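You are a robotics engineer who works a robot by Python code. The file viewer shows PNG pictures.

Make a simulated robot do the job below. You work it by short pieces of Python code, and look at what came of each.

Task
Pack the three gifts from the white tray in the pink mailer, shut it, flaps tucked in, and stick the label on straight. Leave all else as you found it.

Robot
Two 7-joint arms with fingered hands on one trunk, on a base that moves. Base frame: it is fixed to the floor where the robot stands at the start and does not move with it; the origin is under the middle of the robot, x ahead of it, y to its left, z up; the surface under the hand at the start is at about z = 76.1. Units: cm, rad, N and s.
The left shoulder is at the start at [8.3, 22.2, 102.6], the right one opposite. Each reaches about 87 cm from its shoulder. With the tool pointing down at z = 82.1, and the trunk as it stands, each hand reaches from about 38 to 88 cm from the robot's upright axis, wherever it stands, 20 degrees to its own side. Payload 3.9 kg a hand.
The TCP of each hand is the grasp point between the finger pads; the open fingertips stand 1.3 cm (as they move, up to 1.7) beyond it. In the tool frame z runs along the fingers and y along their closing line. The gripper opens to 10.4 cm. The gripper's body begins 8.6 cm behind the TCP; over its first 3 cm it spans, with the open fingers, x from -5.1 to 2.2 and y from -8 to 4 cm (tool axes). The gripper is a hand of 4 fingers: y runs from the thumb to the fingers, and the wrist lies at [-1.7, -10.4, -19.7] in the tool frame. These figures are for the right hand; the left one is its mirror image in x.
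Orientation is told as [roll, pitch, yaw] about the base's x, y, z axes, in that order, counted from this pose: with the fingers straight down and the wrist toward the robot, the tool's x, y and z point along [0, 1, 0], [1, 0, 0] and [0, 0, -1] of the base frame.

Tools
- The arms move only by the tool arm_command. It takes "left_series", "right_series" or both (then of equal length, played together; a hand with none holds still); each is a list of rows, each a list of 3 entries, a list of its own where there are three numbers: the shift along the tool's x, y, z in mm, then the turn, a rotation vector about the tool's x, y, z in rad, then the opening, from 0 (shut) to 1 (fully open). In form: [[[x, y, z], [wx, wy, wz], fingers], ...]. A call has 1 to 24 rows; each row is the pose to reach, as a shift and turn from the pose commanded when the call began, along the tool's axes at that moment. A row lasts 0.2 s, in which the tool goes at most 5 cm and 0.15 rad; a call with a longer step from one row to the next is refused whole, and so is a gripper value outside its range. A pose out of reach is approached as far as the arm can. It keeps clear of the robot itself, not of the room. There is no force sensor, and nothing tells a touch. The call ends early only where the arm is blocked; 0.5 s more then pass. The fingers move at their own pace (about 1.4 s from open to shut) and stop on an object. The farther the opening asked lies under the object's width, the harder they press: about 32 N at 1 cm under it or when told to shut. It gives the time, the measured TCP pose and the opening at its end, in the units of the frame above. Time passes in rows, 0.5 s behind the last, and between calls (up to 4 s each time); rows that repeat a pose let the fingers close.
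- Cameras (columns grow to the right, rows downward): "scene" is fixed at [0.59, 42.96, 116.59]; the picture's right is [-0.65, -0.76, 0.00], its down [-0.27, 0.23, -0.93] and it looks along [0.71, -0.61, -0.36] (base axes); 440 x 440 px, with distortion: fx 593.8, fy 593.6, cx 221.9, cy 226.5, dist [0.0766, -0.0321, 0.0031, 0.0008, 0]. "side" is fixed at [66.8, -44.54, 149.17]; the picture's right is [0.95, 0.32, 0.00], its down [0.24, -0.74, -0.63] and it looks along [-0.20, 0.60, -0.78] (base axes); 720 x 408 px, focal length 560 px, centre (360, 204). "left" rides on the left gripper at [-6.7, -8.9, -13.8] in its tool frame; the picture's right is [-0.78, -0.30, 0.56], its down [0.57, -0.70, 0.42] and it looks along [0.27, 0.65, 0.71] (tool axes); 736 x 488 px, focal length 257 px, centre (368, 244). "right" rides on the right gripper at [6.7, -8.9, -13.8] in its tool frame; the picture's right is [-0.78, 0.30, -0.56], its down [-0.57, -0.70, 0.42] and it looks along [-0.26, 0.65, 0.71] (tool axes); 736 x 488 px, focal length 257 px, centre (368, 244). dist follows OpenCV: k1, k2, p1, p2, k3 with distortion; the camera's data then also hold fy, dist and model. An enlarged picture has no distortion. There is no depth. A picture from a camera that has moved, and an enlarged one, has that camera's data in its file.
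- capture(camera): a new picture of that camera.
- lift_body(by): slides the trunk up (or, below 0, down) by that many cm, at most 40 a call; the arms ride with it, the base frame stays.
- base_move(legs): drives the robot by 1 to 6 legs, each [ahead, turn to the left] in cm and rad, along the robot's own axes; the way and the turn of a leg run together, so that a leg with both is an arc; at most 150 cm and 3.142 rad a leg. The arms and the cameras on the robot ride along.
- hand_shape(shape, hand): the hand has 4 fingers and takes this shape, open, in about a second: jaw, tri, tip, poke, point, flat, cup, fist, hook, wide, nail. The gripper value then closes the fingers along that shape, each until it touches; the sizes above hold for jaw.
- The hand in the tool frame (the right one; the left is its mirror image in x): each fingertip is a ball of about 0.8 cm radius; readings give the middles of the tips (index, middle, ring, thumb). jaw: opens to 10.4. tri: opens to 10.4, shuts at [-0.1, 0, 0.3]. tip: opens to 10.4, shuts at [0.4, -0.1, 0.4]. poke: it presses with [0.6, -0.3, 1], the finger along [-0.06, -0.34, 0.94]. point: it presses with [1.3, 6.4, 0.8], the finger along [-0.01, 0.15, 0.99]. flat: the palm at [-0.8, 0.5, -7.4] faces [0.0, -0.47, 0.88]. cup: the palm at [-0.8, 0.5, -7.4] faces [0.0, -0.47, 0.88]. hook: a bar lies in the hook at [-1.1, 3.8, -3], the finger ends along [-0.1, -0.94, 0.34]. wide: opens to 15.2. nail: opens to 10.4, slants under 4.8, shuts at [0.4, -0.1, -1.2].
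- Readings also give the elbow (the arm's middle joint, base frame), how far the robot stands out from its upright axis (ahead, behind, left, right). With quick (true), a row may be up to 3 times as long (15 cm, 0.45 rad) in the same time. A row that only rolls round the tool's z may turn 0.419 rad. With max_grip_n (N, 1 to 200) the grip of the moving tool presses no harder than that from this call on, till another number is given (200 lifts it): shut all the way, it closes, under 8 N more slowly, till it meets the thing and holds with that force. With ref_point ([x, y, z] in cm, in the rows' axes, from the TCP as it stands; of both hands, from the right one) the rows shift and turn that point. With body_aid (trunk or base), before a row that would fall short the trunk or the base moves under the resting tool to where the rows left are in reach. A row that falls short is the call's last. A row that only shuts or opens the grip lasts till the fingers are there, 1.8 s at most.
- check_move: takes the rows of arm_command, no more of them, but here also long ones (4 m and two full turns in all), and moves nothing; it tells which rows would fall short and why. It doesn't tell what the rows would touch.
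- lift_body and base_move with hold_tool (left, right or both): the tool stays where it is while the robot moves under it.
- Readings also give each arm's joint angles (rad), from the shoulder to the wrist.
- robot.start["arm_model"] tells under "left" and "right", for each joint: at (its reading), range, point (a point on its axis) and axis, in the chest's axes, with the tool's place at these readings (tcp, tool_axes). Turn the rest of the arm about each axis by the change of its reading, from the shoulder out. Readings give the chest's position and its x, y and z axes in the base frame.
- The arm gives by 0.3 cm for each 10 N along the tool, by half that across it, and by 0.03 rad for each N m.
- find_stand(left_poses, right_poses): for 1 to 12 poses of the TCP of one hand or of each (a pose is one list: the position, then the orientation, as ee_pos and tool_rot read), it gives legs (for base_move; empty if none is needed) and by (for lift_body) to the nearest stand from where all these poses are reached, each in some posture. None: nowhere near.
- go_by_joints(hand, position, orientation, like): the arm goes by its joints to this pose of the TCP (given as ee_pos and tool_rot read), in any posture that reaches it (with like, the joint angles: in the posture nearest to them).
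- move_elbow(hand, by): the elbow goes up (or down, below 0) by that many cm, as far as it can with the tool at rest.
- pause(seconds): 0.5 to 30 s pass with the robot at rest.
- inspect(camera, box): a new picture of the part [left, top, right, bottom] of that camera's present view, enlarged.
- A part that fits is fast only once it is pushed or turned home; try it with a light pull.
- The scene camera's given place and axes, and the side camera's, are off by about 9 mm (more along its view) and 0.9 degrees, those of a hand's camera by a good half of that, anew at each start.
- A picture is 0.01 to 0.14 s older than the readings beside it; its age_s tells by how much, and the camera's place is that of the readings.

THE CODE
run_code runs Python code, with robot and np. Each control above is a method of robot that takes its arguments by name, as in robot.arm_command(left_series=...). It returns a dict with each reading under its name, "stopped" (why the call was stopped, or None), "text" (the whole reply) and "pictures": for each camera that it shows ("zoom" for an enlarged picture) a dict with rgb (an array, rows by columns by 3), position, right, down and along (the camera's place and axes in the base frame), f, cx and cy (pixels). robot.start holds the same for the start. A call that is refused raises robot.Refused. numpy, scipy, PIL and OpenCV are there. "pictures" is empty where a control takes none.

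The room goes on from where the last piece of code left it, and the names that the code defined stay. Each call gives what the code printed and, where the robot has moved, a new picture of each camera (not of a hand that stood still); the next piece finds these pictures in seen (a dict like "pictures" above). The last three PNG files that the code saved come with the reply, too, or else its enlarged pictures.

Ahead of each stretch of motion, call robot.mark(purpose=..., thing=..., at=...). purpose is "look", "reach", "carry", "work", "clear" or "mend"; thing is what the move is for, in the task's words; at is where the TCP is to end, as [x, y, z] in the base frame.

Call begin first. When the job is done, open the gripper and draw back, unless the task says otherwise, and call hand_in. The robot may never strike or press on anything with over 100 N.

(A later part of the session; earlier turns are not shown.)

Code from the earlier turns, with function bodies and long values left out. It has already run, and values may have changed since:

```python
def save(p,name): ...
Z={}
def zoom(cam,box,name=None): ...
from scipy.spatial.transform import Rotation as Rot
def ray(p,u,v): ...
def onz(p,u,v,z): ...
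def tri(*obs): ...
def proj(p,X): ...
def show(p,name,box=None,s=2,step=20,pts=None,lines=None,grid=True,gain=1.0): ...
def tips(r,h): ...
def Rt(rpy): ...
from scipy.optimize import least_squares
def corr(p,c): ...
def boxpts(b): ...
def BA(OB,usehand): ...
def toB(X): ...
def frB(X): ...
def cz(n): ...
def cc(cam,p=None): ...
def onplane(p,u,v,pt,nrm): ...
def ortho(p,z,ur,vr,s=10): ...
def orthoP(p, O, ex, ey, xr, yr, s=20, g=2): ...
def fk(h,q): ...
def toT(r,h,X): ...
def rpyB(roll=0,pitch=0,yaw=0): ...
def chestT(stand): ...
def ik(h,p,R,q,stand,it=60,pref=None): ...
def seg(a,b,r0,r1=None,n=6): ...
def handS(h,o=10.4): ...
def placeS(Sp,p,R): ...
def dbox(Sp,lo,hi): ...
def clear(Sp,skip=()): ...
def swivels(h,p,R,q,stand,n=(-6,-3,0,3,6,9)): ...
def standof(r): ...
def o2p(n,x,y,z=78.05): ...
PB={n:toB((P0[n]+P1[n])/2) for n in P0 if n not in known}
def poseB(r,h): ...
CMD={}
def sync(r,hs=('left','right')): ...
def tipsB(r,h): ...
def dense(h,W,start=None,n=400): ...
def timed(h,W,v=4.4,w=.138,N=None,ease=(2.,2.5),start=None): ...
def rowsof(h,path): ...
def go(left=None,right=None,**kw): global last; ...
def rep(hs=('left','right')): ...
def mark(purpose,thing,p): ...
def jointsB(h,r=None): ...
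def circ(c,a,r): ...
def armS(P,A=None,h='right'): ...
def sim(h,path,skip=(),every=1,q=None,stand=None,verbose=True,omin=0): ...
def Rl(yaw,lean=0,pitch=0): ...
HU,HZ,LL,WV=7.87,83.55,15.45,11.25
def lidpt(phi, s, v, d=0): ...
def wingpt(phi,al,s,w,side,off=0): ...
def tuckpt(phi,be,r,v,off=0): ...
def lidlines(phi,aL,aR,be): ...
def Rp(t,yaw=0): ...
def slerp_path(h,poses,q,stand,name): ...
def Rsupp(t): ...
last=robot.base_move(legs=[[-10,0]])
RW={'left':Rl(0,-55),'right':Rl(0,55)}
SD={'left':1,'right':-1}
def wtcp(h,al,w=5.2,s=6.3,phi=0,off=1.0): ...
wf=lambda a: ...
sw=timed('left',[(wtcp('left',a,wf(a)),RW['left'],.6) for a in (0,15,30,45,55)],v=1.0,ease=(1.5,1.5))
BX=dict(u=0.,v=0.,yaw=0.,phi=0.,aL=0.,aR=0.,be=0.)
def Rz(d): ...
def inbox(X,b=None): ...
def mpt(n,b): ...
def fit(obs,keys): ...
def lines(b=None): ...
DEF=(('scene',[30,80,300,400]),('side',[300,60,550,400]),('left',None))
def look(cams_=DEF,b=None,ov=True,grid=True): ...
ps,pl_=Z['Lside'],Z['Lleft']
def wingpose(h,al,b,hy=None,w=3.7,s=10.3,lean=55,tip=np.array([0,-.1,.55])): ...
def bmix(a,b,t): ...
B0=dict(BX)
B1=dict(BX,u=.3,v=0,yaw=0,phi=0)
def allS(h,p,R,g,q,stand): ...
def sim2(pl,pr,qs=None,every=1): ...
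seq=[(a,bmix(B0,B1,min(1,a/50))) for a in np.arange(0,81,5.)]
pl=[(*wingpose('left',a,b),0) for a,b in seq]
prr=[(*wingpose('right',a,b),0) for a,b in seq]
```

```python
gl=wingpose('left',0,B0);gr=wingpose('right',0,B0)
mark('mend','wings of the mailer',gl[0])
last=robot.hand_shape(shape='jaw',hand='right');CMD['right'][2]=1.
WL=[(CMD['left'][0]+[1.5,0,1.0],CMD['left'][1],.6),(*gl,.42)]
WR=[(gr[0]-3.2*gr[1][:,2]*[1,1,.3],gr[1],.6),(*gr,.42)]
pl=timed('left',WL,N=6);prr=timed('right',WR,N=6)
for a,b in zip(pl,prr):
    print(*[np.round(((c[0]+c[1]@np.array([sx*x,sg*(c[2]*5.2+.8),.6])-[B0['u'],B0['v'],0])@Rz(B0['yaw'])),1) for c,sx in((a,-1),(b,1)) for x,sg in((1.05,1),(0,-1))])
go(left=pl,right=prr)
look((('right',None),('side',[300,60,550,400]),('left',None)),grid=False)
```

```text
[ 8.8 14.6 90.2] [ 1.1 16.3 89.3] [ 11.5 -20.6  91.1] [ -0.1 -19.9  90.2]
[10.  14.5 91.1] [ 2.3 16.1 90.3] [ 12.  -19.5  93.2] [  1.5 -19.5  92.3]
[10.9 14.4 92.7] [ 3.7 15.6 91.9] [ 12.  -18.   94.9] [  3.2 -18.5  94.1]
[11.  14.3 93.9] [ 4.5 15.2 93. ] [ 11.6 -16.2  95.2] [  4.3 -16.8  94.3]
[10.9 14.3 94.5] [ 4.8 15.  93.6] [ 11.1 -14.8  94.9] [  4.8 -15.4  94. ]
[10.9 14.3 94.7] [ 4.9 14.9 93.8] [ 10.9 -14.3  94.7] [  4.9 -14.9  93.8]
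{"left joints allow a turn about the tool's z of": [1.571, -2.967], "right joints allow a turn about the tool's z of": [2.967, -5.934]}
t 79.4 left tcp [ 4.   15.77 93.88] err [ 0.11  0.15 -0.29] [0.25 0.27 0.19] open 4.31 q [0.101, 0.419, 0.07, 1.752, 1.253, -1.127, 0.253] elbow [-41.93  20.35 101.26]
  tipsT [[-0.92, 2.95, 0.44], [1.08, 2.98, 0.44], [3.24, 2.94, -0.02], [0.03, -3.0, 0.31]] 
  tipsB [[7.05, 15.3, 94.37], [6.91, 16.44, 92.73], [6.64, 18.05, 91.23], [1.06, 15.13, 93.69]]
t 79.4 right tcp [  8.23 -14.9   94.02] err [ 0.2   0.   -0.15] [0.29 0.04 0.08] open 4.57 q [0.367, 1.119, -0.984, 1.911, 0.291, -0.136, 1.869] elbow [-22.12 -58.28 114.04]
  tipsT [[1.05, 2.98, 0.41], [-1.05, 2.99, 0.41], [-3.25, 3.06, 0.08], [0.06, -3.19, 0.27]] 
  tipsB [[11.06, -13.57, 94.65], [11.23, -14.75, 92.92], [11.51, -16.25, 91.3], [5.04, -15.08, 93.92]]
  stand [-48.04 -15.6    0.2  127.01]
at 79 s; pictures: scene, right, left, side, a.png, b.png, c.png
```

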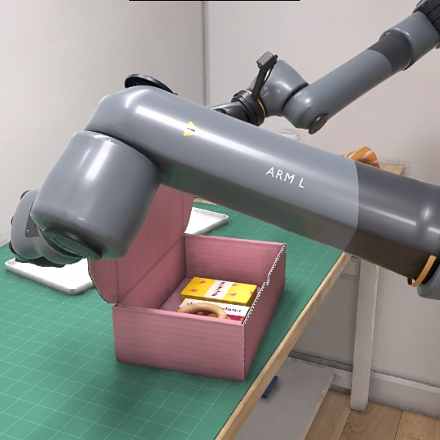

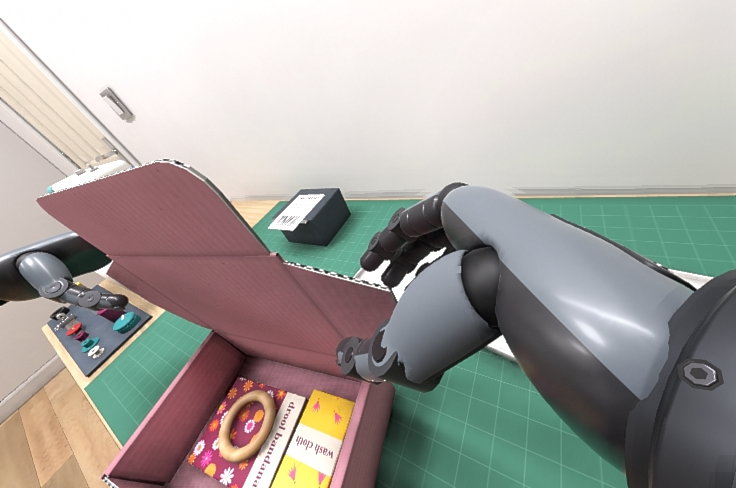

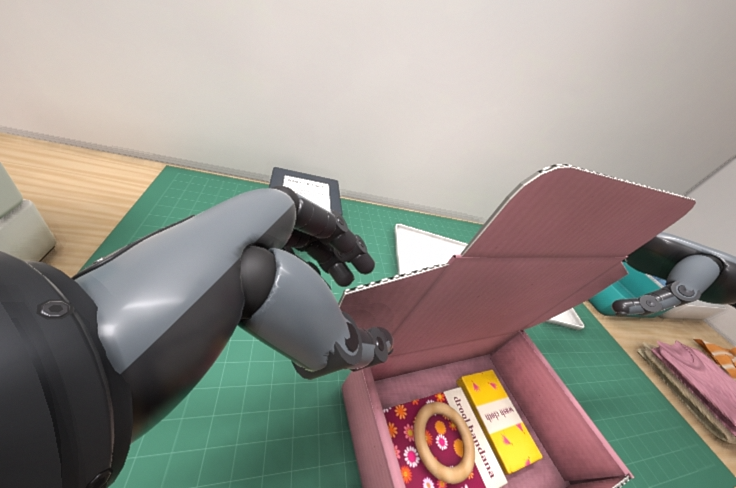

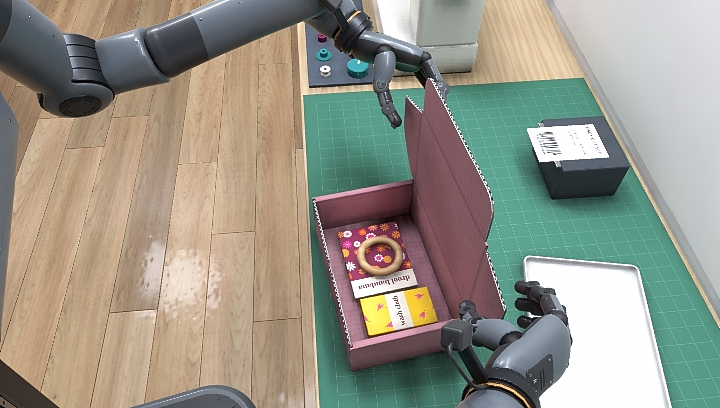

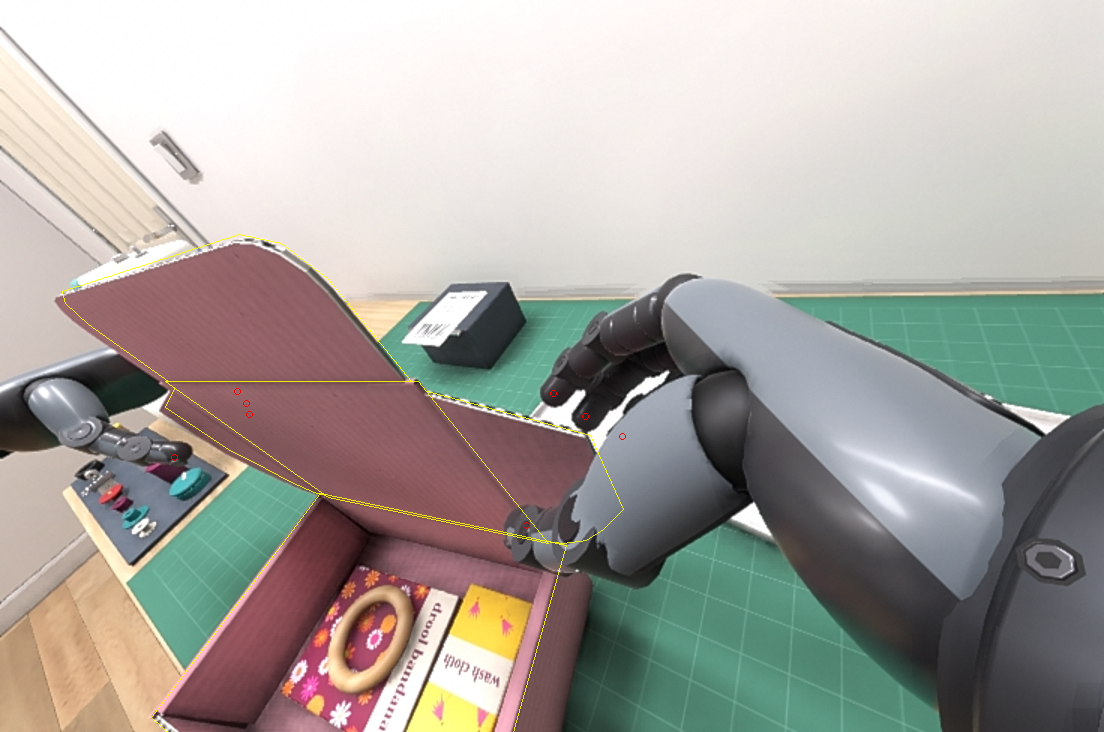

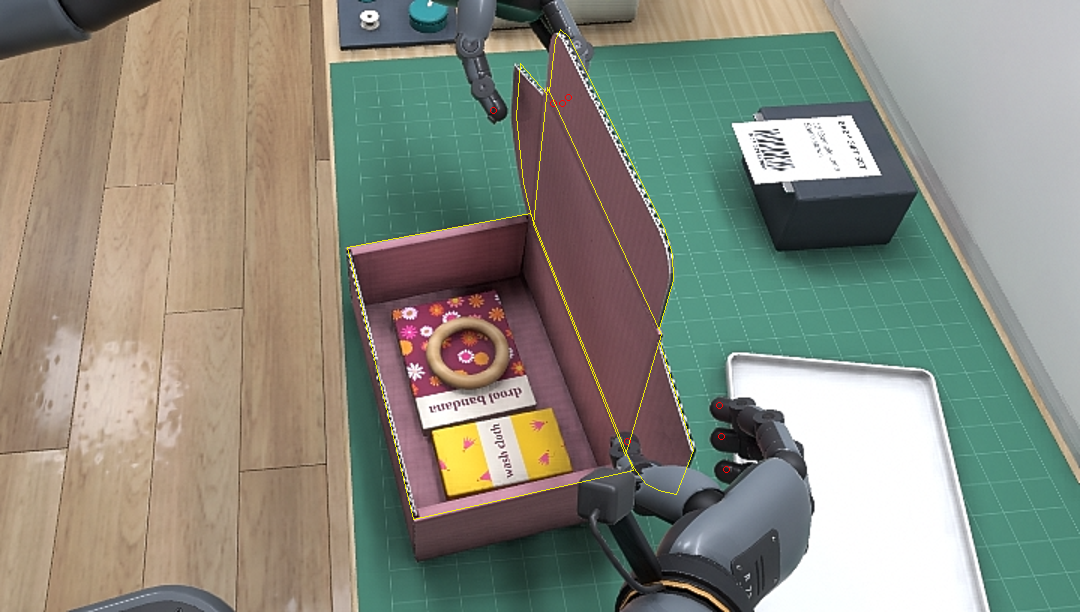

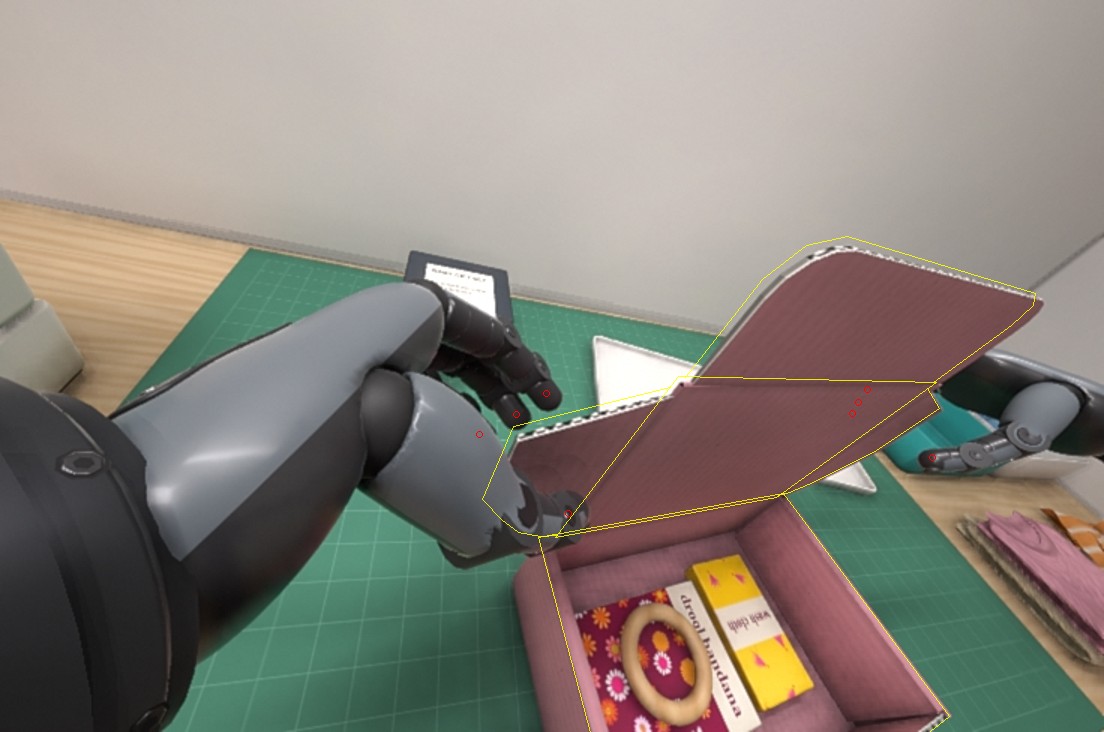

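```python
mark('work','wings of the mailer',wingpose('left',30,B1)[0])
go(left=[(*gl,0)],right=[(*gr,0)],max_grip_n=25)
ok=last['left_opening']<1 and last['right_opening']<1
seq=[(1,.04),(4,.16),(9,.36),(15,.58),(21,.78),(26,.93),(30,1)]
pl=[(*wingpose('left',a,bmix(B0,B1,t)),0) for a,t in seq];prr=[(*wingpose('right',a,bmix(B0,B1,t)),0) for a,t in seq]
if ok: go(left=pl,right=prr)
BX.update(B1);BX.update(aL=30,aR=30)
look((('right',None),('side',[300,60,550,400]),('left',None)),grid=False)
```

```text
{"left joints allow a turn about the tool's z of": [1.571, -2.967], "right joints allow a turn about the tool's z of": [2.967, -5.934]}
t 81.8 left tcp [ 4.02 15.74 93.83] err [ 0.13  0.12 -0.34] [0.22 0.09 0.13] open 0.0 q [0.101, 0.417, 0.07, 1.752, 1.255, -1.127, 0.25] elbow [-41.72  20.53 101.11]
  tipsT [[-0.69, 0.45, 0.28], [1.0, 0.52, 0.31], [2.98, 0.4, 0.09], [-0.01, -0.83, 0.29]] 
  tipsB [[4.55, 15.18, 94.23], [4.49, 16.13, 92.83], [4.19, 17.43, 91.34], [3.23, 15.39, 93.67]]
t 81.8 right tcp [  8.27 -14.89  94.  ] err [ 0.24  0.02 -0.17] [ 0.19 -0.09 -0.1 ] open 0.0 q [0.365, 1.117, -0.983, 1.911, 0.29, -0.138, 1.869] elbow [-22.12 -58.28 114.04]
  tipsT [[0.75, 0.23, 0.42], [-1.11, 0.38, 0.2], [-3.01, 0.37, 0.12], [-0.01, -1.01, 0.26]] 
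  tipsB [[8.4, -14.09, 94.38], [8.71, -15.3, 92.98], [8.86, -16.44, 91.46], [7.24, -14.81, 93.84]]
  stand [-48.01 -15.58   0.2  127.01]
{"left joints allow a turn about the tool's z of": [3.316, -2.443], "right joints allow a turn about the tool's z of": [1.745, -0.698]}
t 83.7 left tcp [ 6.23 15.16 93.99] err [ 0.05  0.26 -0.18] [0.32 0.12 0.03] open 0.0 q [-0.014, 0.23, -0.005, 1.915, 0.723, -0.897, 0.649] elbow [-44.74  14.56  98.97]
  tipsT [[-0.7, 0.57, 0.33], [1.0, 0.52, 0.31], [2.98, 0.4, 0.09], [0.03, -0.74, 0.19]] 
  tipsB [[7.06, 14.86, 94.37], [6.52, 15.7, 93.0], [5.75, 16.79, 91.51], [5.66, 14.67, 93.85]]
t 83.7 right tcp [  6.39 -15.03  94.07] err [ 0.21 -0.13 -0.1 ] [-0.27  0.09  0.04] open 0.0 q [-0.098, 0.55, -0.675, 2.042, -0.49, -0.813, 2.171] elbow [-34.94 -49.4  101.31]
  tipsT [[0.68, 0.44, 0.4], [-1.11, 0.38, 0.2], [-3.02, 0.34, 0.02], [0.06, -0.89, 0.17]] 
  tipsB [[7.13, -14.62, 94.39], [6.48, -15.63, 93.05], [5.83, -16.69, 91.59], [5.71, -14.43, 94.02]]
  stand [-48.11 -15.69   0.2  126.89]
at 84 s; pictures: scene, right, left, side, a.png, b.png, c.png
```

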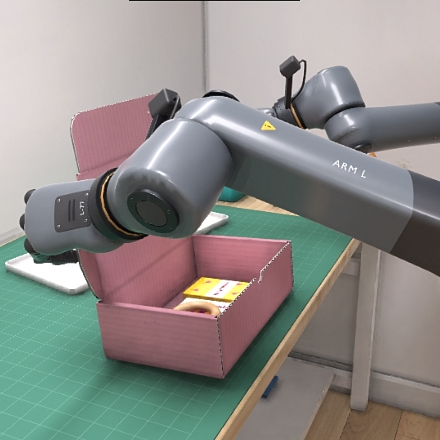

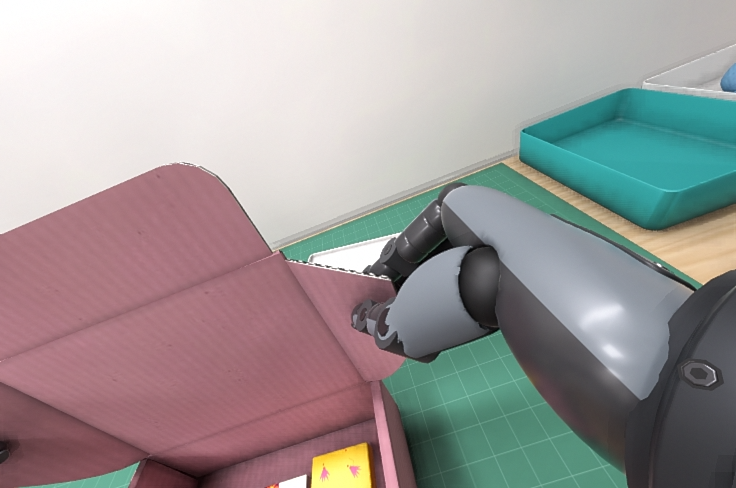

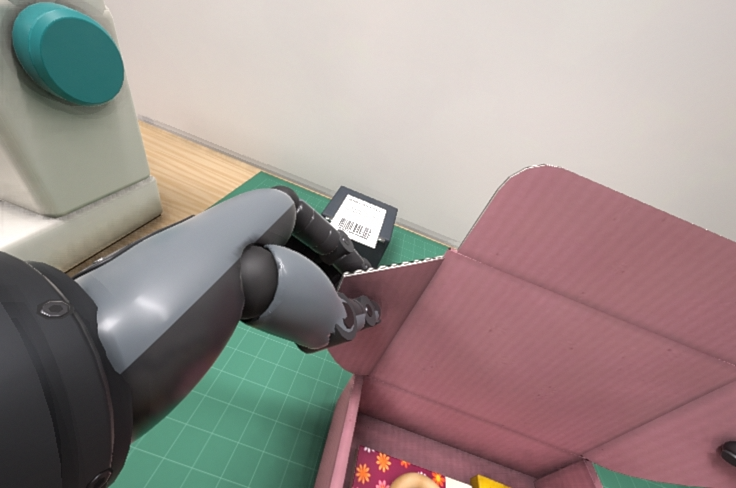

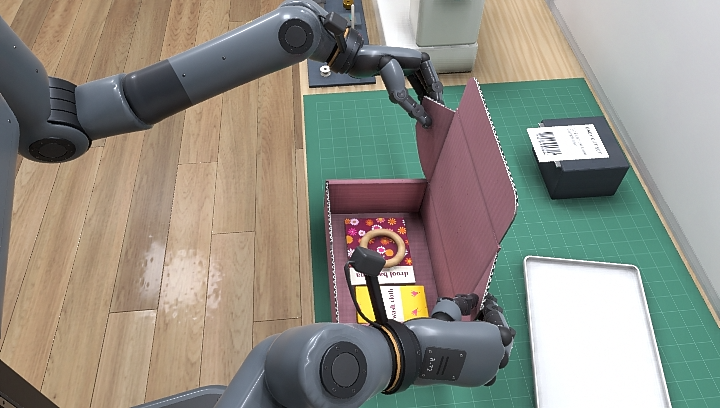

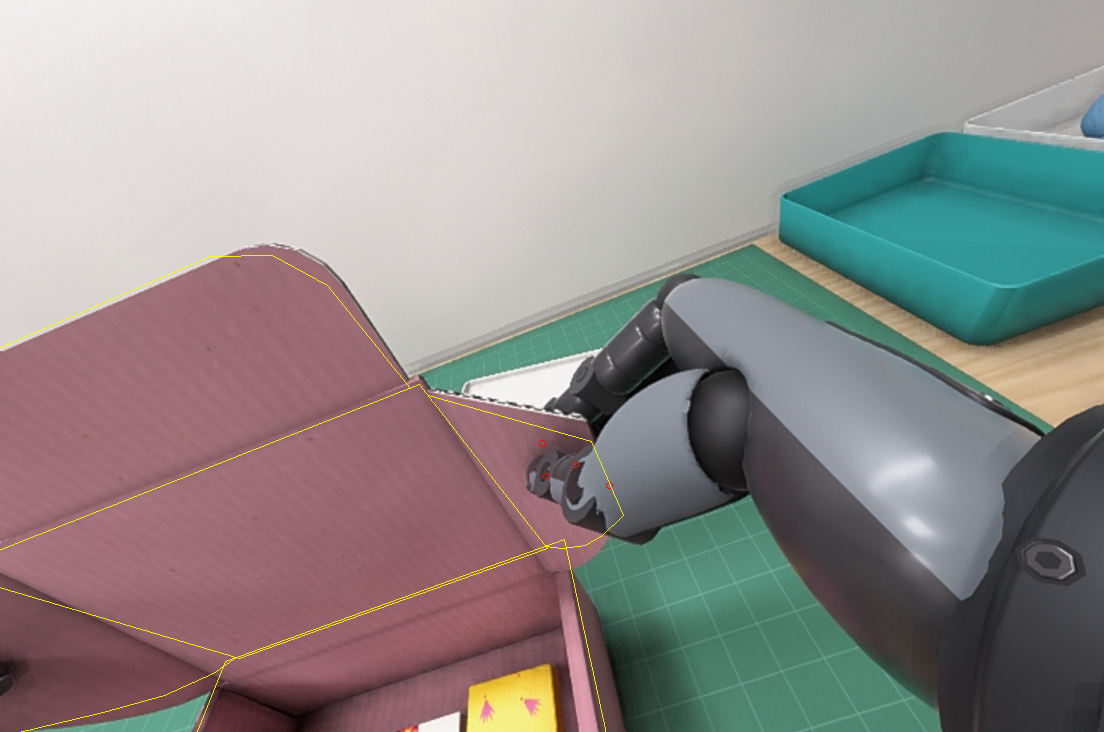

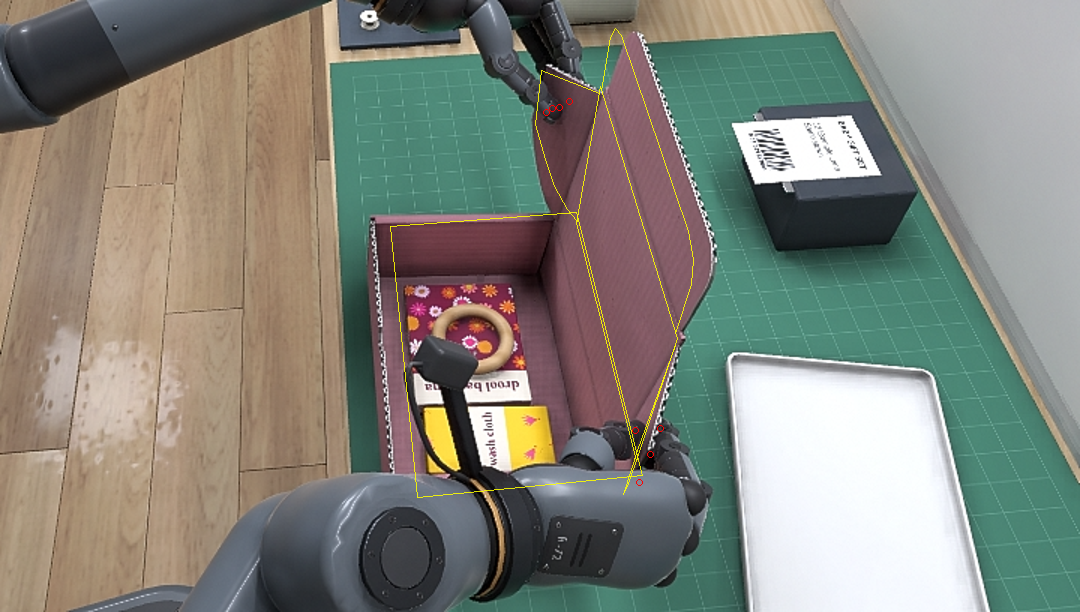

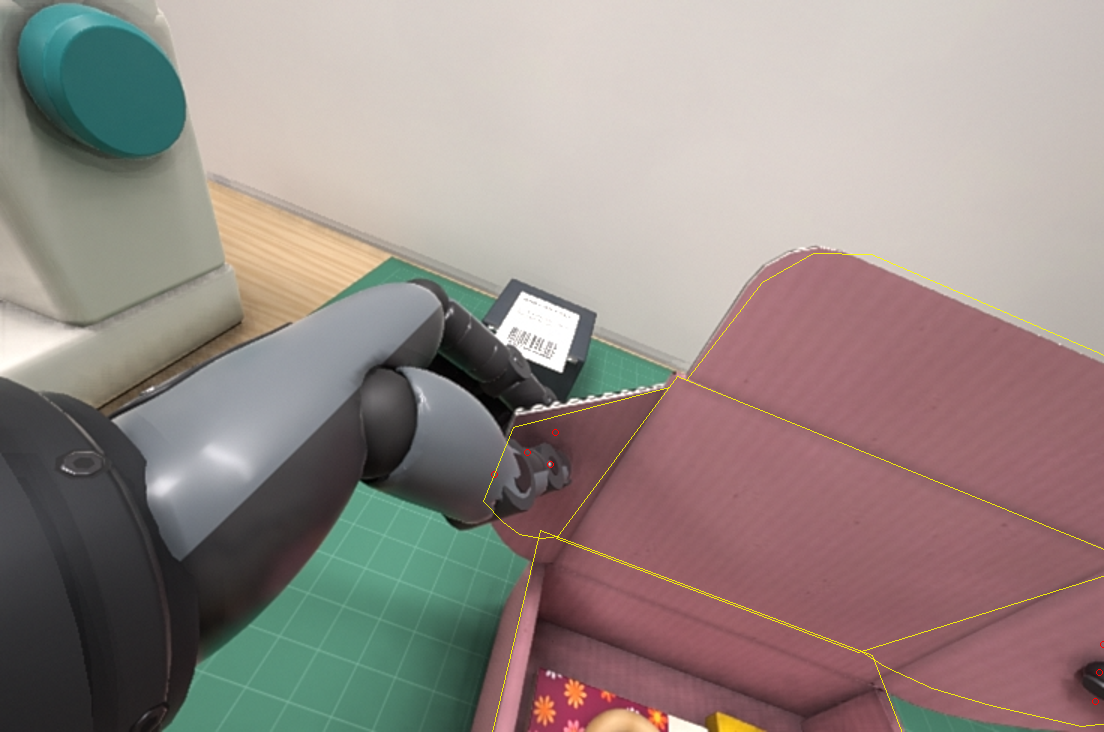

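```python
BX['pitch']=0.
def inbox(X,b=None):
    b=b or BX;X=np.array(X,float);c=np.array([8.03,0,76.15])
    X=(X-c)@Rot.from_euler('y',b.get('pitch',0),degrees=True).as_matrix().T+c
    return X@Rz(b['yaw']).T+[b['u'],b['v'],0]
ps=Z['Lside'];pr_r=Z['Lright'];pl_=Z['Lleft'];sc=cc('scene')
obs=[(ps,n,u/1.5,v/1.5) for n,u,v in[('FLt',370,215),('BLt',557,214),('WL',547,65),('HL',603,92),('CR',683,336)]]
obs+=[(sc,'FLb',224,379),(sc,'FLt',218,320),(sc,'BLb',105,358),(sc,'BLt',97,303),(sc,'FRt',291,241),(sc,'FRb',293,287)]
obs+=[(pr_r,'WR',592/1.5,420/1.5),(pr_r,'CR',422/1.5,377/1.5),(pr_r,'BRt',570/1.5,569/1.5),(pl_,'WL',515/1.5,411/1.5),(pl_,'CL',676/1.5,372/1.5),(pl_,'BLt',533/1.5,562/1.5)]
fit(obs,['u','v','yaw','phi','aL','aR','pitch'])
for h in SD:
    t=tipsB(last,h);al=BX['aL' if h=='left' else 'aR'];O=inbox(wingpt(BX['phi'],al,0,0,SD[h]));ew=inbox(wingpt(BX['phi'],al,0,1,SD[h]))-O;es=inbox(wingpt(BX['phi'],al,1,0,SD[h]))-O;en=inbox(wingpt(BX['phi'],al,0,0,SD[h],1))-O
    print(h,(t-O)@np.array([ew,es,en]).T,'normal in tool',en@poseB(last,h)[1])
look((('scene',[30,80,300,400]),('side',[300,60,550,400])),grid=False)
```

```text
{'u': -2.12, 'v': 0.1, 'yaw': -0.02, 'phi': -3.51, 'aL': 25.64, 'aR': 22.4, 'be': 0.0, 'pitch': 4.93} res [-0.05  0.2  -0.14 -0.03  0.01  0.03  0.07  0.08  0.07  0.16 -0.03 -0.08  0.01 -0.11  0.14 -0.15  0.06 -0.06  0.03  0.01  0.1   0.11 -0.02 -0.   -0.05  0.18
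 -0.05 -0.02 -0.16  0.05 -0.15 -0.   -0.05 -0.4 ]
left [[ 3.57 10.82  0.68]
 [ 4.47  9.38  0.74]
 [ 5.69  7.79  0.73]
 [ 3.96 10.1  -0.58]] normal in tool [0.07 0.99 0.14]
right [[ 3.53 10.85  0.54]
 [ 4.63  9.42  0.51]
 [ 5.78  7.89  0.51]
 [ 3.87 10.27 -0.79]] normal in tool [-0.04  0.98  0.18]
at 84 s; pictures: a.png, b.png
```

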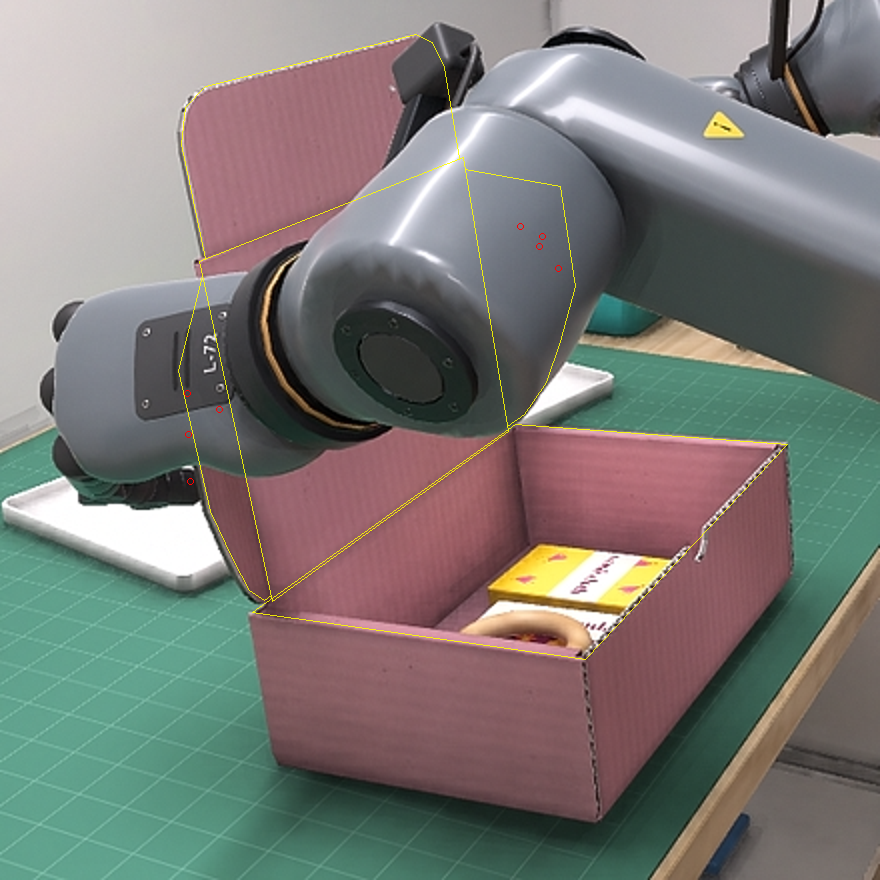

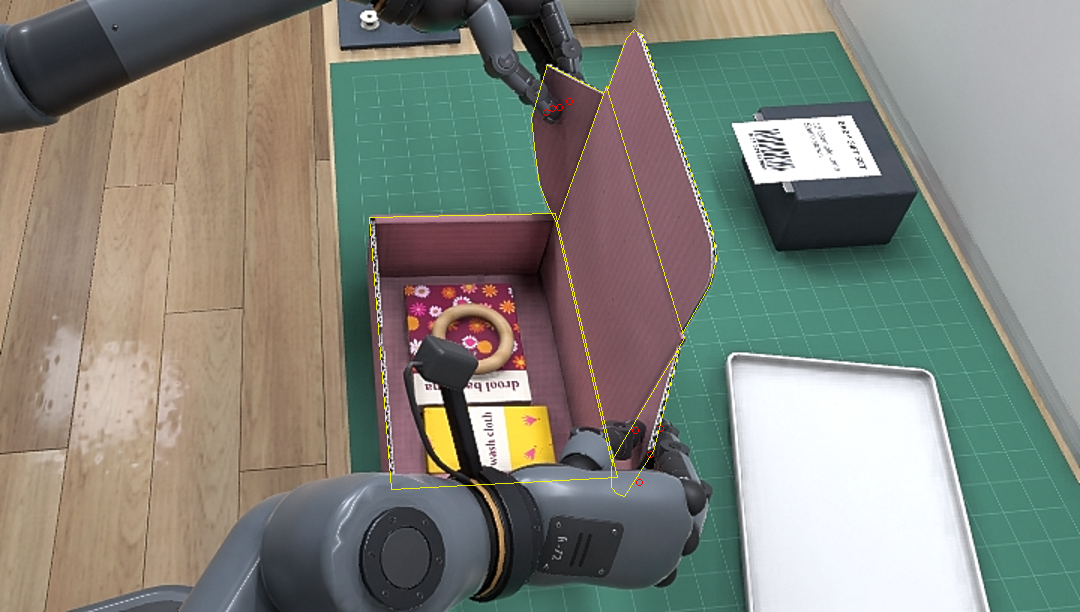

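```python
B2=dict(B1,u=-2.0,v=0.0,pitch=0.);B1['pitch']=0.
def wingpose2(h,al,b,de,w=3.7,s=10.25,lean=55,tip=np.array([0,-.2,.55])):
    sd=SD[h];R=Rz(b['yaw'])@Rl(sd*al,-sd*lean)@Rot.from_euler('x',de,degrees=True).as_matrix()
    return inbox(wingpt(b['phi'],al,s,w,sd),b)-R@tip,R
seq=[(31,.12,0),(33,.4,0),(37,.7,0),(43,.92,1),(50,1,3),(57,1,7),(64,1,11),(71,1,15),(77,1,19),(82,1,23),(85,1,25)]
pl=[(*wingpose2('left',a,bmix(B1,B2,t),d),0) for a,t,d in seq];prr=[(*wingpose2('right',a,bmix(B1,B2,t),d),0) for a,t,d in seq]
print(CMD['left'][0],pl[0][0],pl[-1][0])
sim2(pl,prr,every=2)
print(robot.check_move(left_series=rowsof('left',pl),right_series=rowsof('right',prr))['text'])
```

```text
[ 6.18 14.89 94.17] [ 5.93 14.91 94.12] [ 1.88 12.01 94.04]
0 gap 26.8 [ 5. 14. 94.] | L e0.0 [-0.03  0.21 -0.01  1.94  0.69 -0.89  0.67] [-45.  14.  99.] | R e0.0 [-0.11  0.53 -0.68  2.05 -0.52 -0.83  2.19] [-35. -49. 101.]
2 gap 26.0 [-26.  13. 103.] | L e0.0 [-0.12  0.13 -0.03  2.02  0.52 -0.86  0.76] [-47.  11.  98.] | R e0.0 [-0.17  0.44 -0.71  2.05 -0.67 -0.92  2.24] [-38. -47. 100.]
4 gap 17.2 [-27.   8. 102.] | L e0.0 [-0.21 -0.06 -0.07  2.08  0.2  -0.84  0.9 ] [-48.   5.  98.] | R e0.0 [-0.2   0.3  -0.76  2.02 -0.85 -1.09  2.34] [-39. -43.  99.]
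6 gap 11.2 [-27.   5. 103.] | L e0.0 [-0.24 -0.21 -0.1   2.1   0.01 -0.87  1.01] [-48.   1.  99.] | R e0.0 [-0.2   0.19 -0.77  1.98 -0.9  -1.19  2.41] [-40. -40.  98.]
8 gap 6.4 [-27.   2. 103.] | L e0.0 [-0.27 -0.33 -0.12  2.1  -0.14 -0.88  1.11] [-47.  -3. 100.] | R e0.0 [-0.2   0.1  -0.78  1.94 -0.95 -1.25  2.5 ] [-41. -38.  98.]
10 gap 4.5 [-26.   1. 104.] | L e0.0 [-0.28 -0.4  -0.12  2.1  -0.19 -0.88  1.16] [-47.  -4. 100.] | R e0.0 [-0.2   0.06 -0.78  1.92 -0.96 -1.27  2.56] [-41. -36.  98.]
every row is in reach
left fingertips at the last pose, as now bent (base frame): [[55.5, 11.3, 94.1], [54.6, 10.8, 92.6], [53.2, 10.4, 91.3], [55.0, 9.8, 93.9]]
right fingertips at the last pose, as now bent (base frame): [[65.6, -10.9, 94.2], [64.7, -11.4, 92.8], [63.6, -12.1, 91.4], [64.2, -10.4, 94.1]]
at 84 s; pictures: scene, side
```

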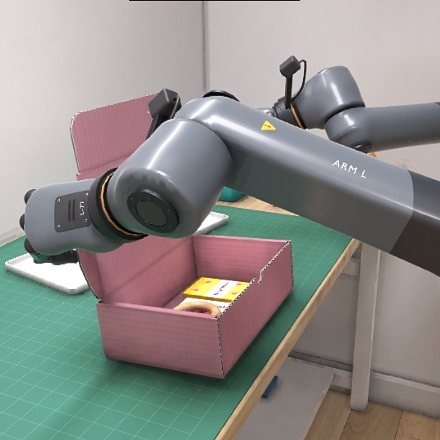

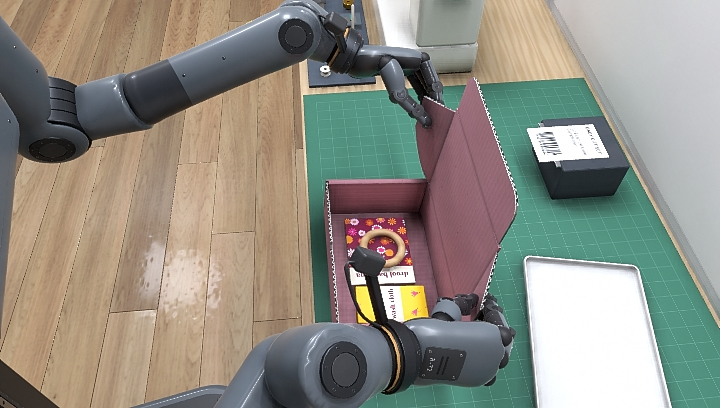

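```python
mark('work','wings of the mailer',pl[-1][0])
go(left=pl,right=prr,max_grip_n=18)
BX.update(B2);BX.update(aL=85,aR=85)
look((('right',None),('side',[300,60,550,400]),('left',None)),grid=False)
```

```text
{"left joints allow a turn about the tool's z of": [6.109, -0.524], "right joints allow a turn about the tool's z of": [0.524, -4.887]}
t 86.3 left tcp [ 1.97 12.54 94.01] err [ 0.09  0.52 -0.03] [ 1.5  -0.02  0.5 ] open 0.1 q [-0.267, 0.042, -0.291, 2.086, -0.244, -0.867, 1.653] elbow [-50.76   6.68  98.31]
  tipsT [[-0.68, 0.49, 0.29], [1.07, 0.67, 0.23], [3.02, 0.59, 0.03], [0.1, -0.92, 0.3]] 
  tipsB [[2.77, 12.79, 94.3], [1.8, 13.09, 92.87], [0.51, 13.24, 91.39], [1.74, 11.59, 93.97]]
t 86.3 right tcp [  2.06 -12.33  93.96] err [ 0.18 -0.31 -0.08] [-0.87 -0.02 -0.62] open 0.0 q [-0.117, 0.162, -0.84, 1.93, -0.887, -1.368, 2.635] elbow [-37.83 -38.8   97.92]
  tipsT [[0.69, 0.3, 0.3], [-1.1, 0.45, 0.37], [-3.0, 0.49, 0.1], [0.01, -1.09, 0.32]] 
  tipsB [[2.79, -12.41, 94.3], [1.88, -12.61, 92.76], [0.62, -12.88, 91.34], [1.84, -11.21, 94.05]]
  stand [-48.11 -15.65   0.2  126.94]
at 86 s; pictures: scene, right, left, side, a.png, b.png, c.png
```

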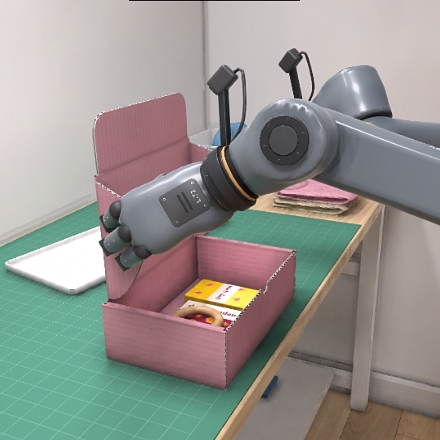

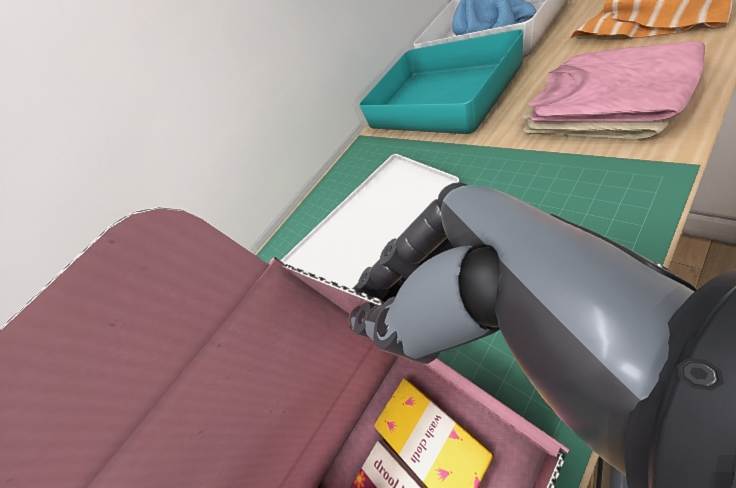

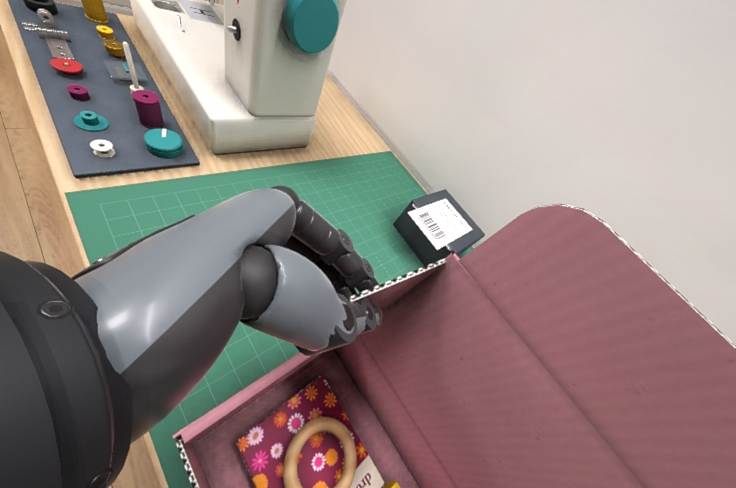

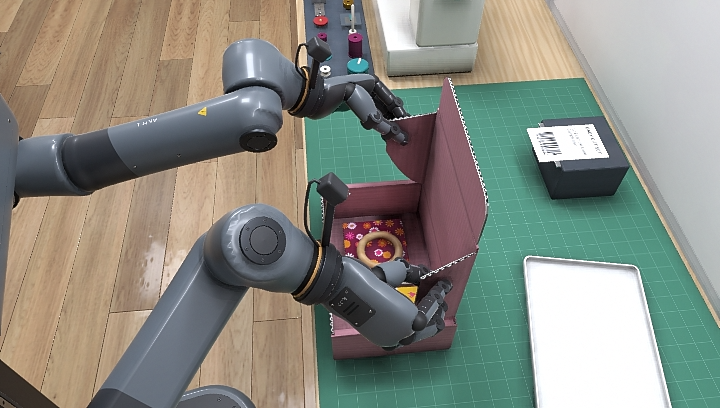

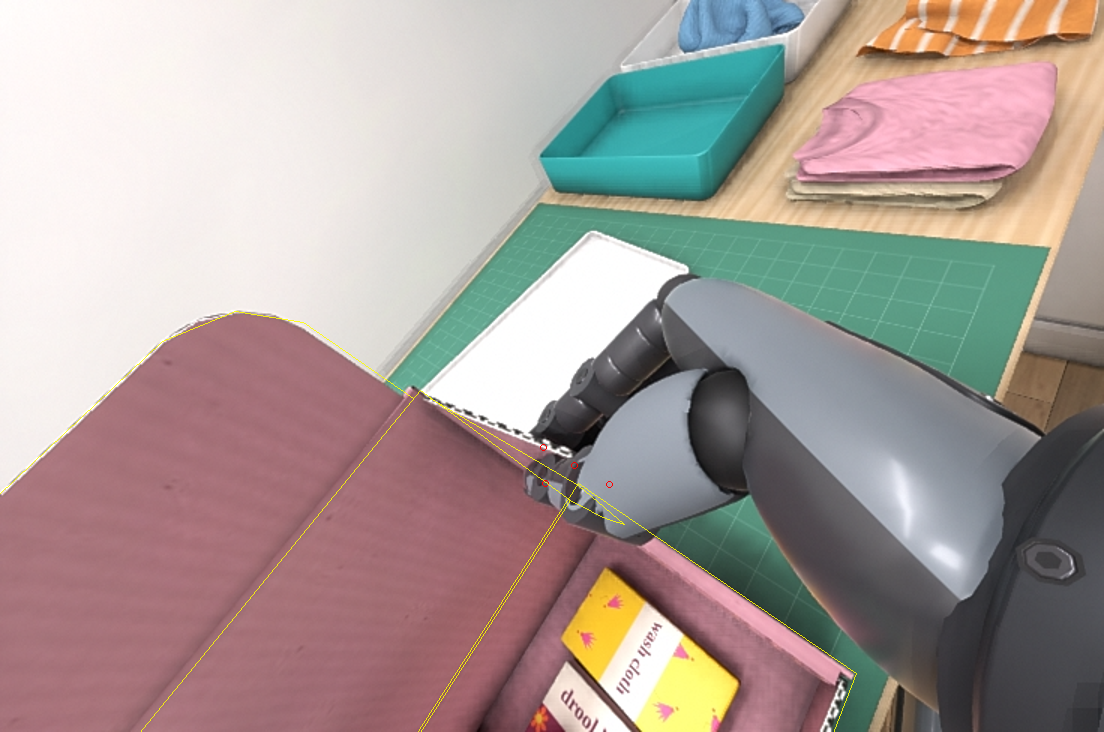

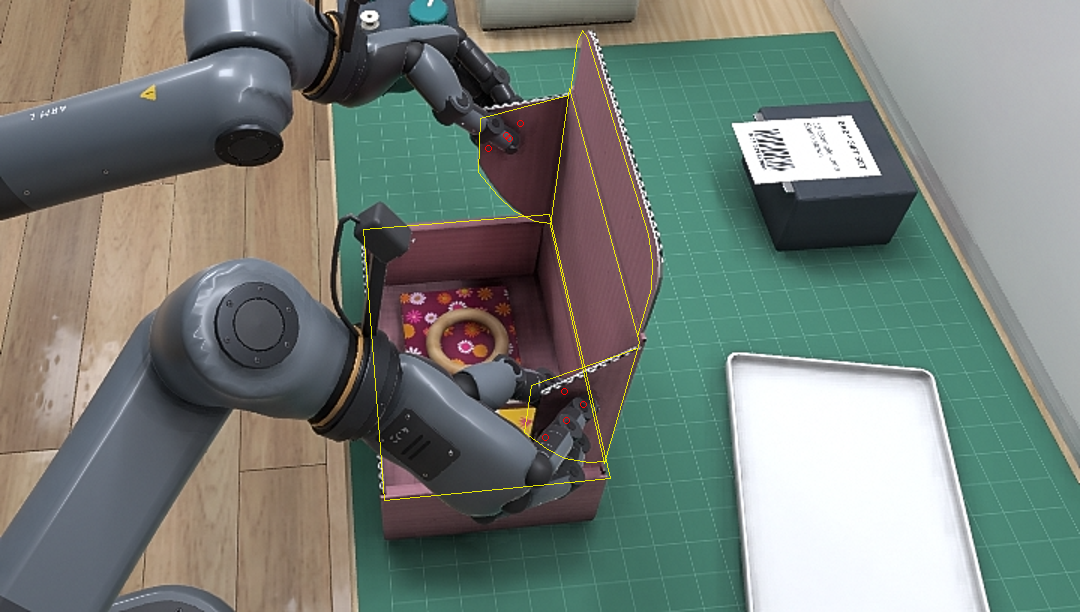

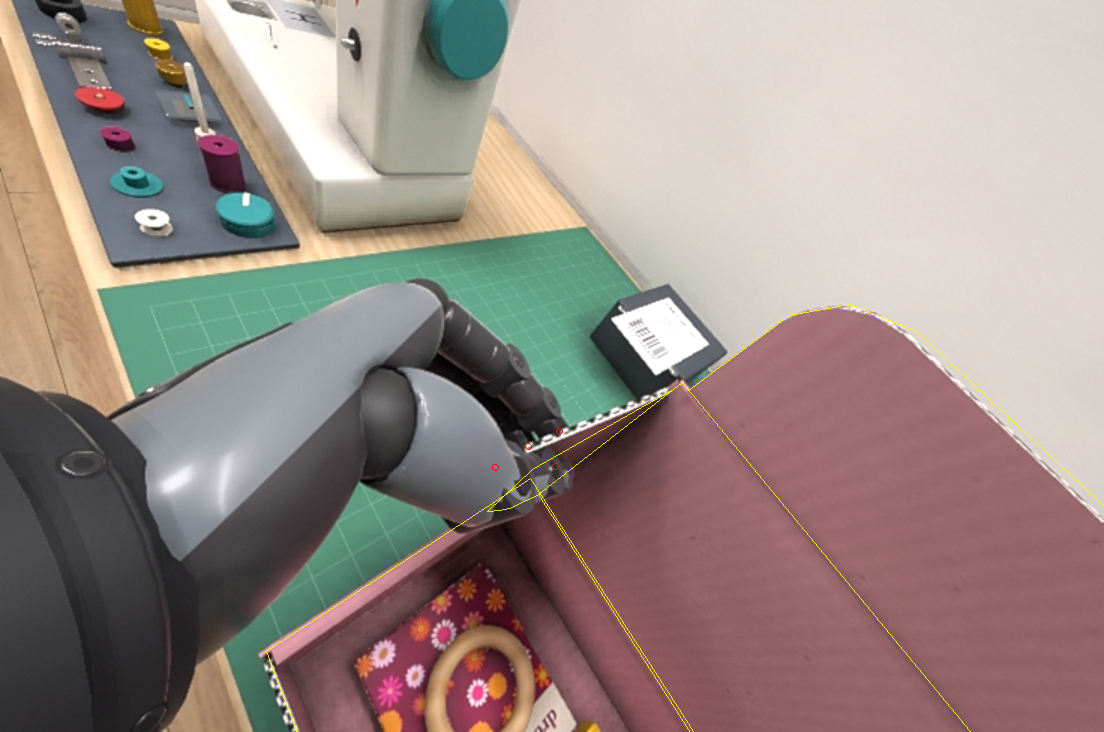

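```python
def pushpose(h,al,b,w=5.2,s=10.6,yaw=30,lean=55,off=.85,g=.5):
    sd=SD[h];R=Rz(b['yaw'])@Rl(sd*yaw,-sd*lean);tip=np.array([-sd*1.0,g*5.2+.8,.7])
    return inbox(wingpt(b['phi'],al,s,w,sd,off),b)-R@tip,R,g
P_={}
for h in SD:
    p,R,g=CMD[h];mid=(p+[-.3,SD[h]*.9,0],R,.25)
    P_[h]=timed(h,[mid,pushpose(h,58,B2)],N=7)
for a,b in zip(P_['left'],P_['right']):
    print(*[np.round(c[0]+c[1]@np.array([sx*x,sg*(c[2]*5.2+.8),.6]),1) for c,sx in((a,-1),(b,1)) for x,sg in((1.0,1),(0,-1))],round(a[2],2))
print('wing tip',inbox(wingpt(0,80,10,6.4,1),B2),inbox(wingpt(0,60,10,6.4,1),B2))
sim2(P_['left'],P_['right'],every=3)
go(left=P_['left'],right=P_['right'])
BX.update(aL=60,aR=60)
look((('right',None),('side',[300,60,550,400]),('left',None)),grid=False)
```

```text
[ 3.3 12.8 94.3] [ 1.8 11.  94. ] [  3.3 -12.8  94.3] [  1.8 -11.   94. ] 0.05
[ 3.5 14.1 94.1] [ 1.3 10.8 94.2] [  3.5 -14.1  94.1] [  1.3 -10.8  94.2] 0.21
[ 3.2 15.4 93.9] [-0.3 10.8 94.2] [  3.2 -15.4  93.9] [ -0.3 -10.8  94.2] 0.39
[ 2.8 15.5 94. ] [-1.9 11.1 94. ] [  2.8 -15.5  94. ] [ -1.9 -11.1  94. ] 0.46
[ 2.4 15.2 94.1] [-3.3 11.5 93.7] [  2.4 -15.2  94.1] [ -3.3 -11.5  93.7] 0.49
[ 2.  14.9 94.2] [-4.1 11.8 93.5] [  2.  -14.9  94.2] [ -4.1 -11.8  93.5] 0.5
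[ 1.9 14.8 94.2] [-4.3 11.9 93.4] [  1.9 -14.8  94.2] [ -4.3 -11.9  93.4] 0.5
wing tip [-0.43 12.36 93.55] [ 0.33 14.45 93.55]
0 gap 8.3 [-21.   6. 103.] | L e0.0 [-0.27  0.05 -0.29  2.09 -0.21 -0.87  1.65] [-51.   7.  98.] | R e0.0 [-0.12  0.17 -0.84  1.94 -0.88 -1.35  2.64] [-38. -39.  98.]
3 gap 20.8 [-2. 11. 94.] | L e0.0 [-0.3   0.37 -0.24  2.15  0.2  -0.72  1.41] [-54.  16. 100.] | R e0.0 [-0.2   0.42 -0.85  2.09 -0.81 -1.14  2.52] [-39. -46. 100.]
6 gap 22.5 [-4. 12. 94.] | L e0.0 [-0.27  0.77 -0.28  2.14  0.65 -0.48  1.15] [-54.  26. 106.] | R e0.0 [-0.2   0.67 -0.85  2.17 -0.72 -0.9   2.4 ] [-37. -53. 103.]
Traceback (most recent call last):
  File "code52", line 13, in <module>
    go(left=P_['left'],right=P_['right'])
    ~~^^^^^^^^^^^^^^^^^^^^^^^^^^^^^^^^^^^
  File "code17", line 49, in go
    r=robot.arm_command(**{h+'_series':rowsof(h,paths[h][i:i+24]) for h in paths},**kw);last=r
Refused: row 4 steps farther than a row can; nothing moved
at 86 s; pictures: scene, side
```

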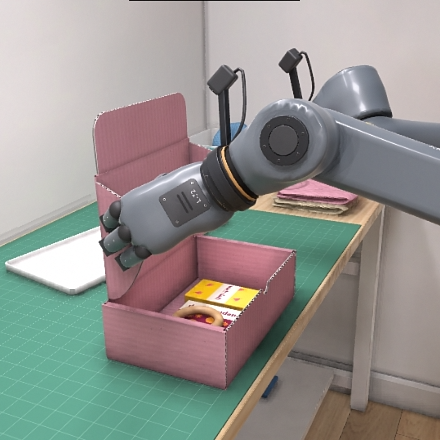

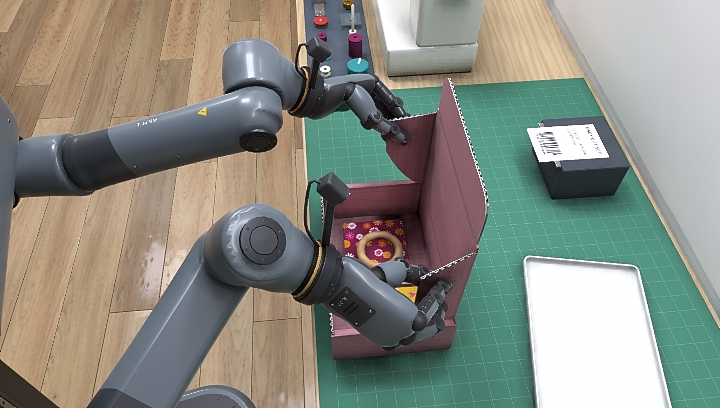

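```python
for h in SD:
    p,R,g=CMD[h];mid=(p+[-.3,SD[h]*.9,0],R,.25)
    P_[h]=timed(h,[mid,pushpose(h,58,B2)],ease=(1,2))
go(left=P_['left'],right=P_['right'])
BX.update(aL=60,aR=60)
look((('right',None),('side',[300,60,550,400]),('left',None)),grid=False)
```

```text
{"left joints allow a turn about the tool's z of": [6.283, -2.269], "right joints allow a turn about the tool's z of": [1.745, -4.887]}
t 88.6 left tcp [-1.32 14.07 93.53] err [ 0.28  0.05 -0.2 ] [0.17 0.16 0.26] open 5.12 q [-0.241, 0.869, -0.347, 2.115, 0.55, -0.403, 1.314] elbow [-53.49  27.87 107.5 ]
  tipsT [[-0.97, 3.31, 0.42], [1.08, 3.32, 0.32], [3.15, 3.46, 0.02], [0.0, -3.58, 0.31]] 
  tipsB [[1.99, 14.96, 94.08], [1.36, 16.05, 92.46], [0.76, 17.37, 90.94], [-4.29, 12.05, 93.35]]
t 88.6 right tcp [ -1.41 -13.93  93.78] err [0.19 0.09 0.05] [-0.02  0.08  0.15] open 4.95 q [-0.187, 0.672, -0.85, 2.164, -0.716, -0.897, 2.4] elbow [-37.14 -52.66 103.44]
  tipsT [[0.96, 3.22, 0.42], [-1.19, 3.28, 0.46], [-3.26, 3.46, -0.03], [0.13, -3.41, 0.29]] 
  tipsB [[1.83, -14.76, 94.32], [1.28, -15.83, 92.54], [0.64, -17.3, 91.13], [-4.22, -11.97, 93.72]]
  stand [-48.07 -15.69   0.2  126.93]
at 89 s; pictures: scene, right, left, side, a.png, b.png, c.png
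```

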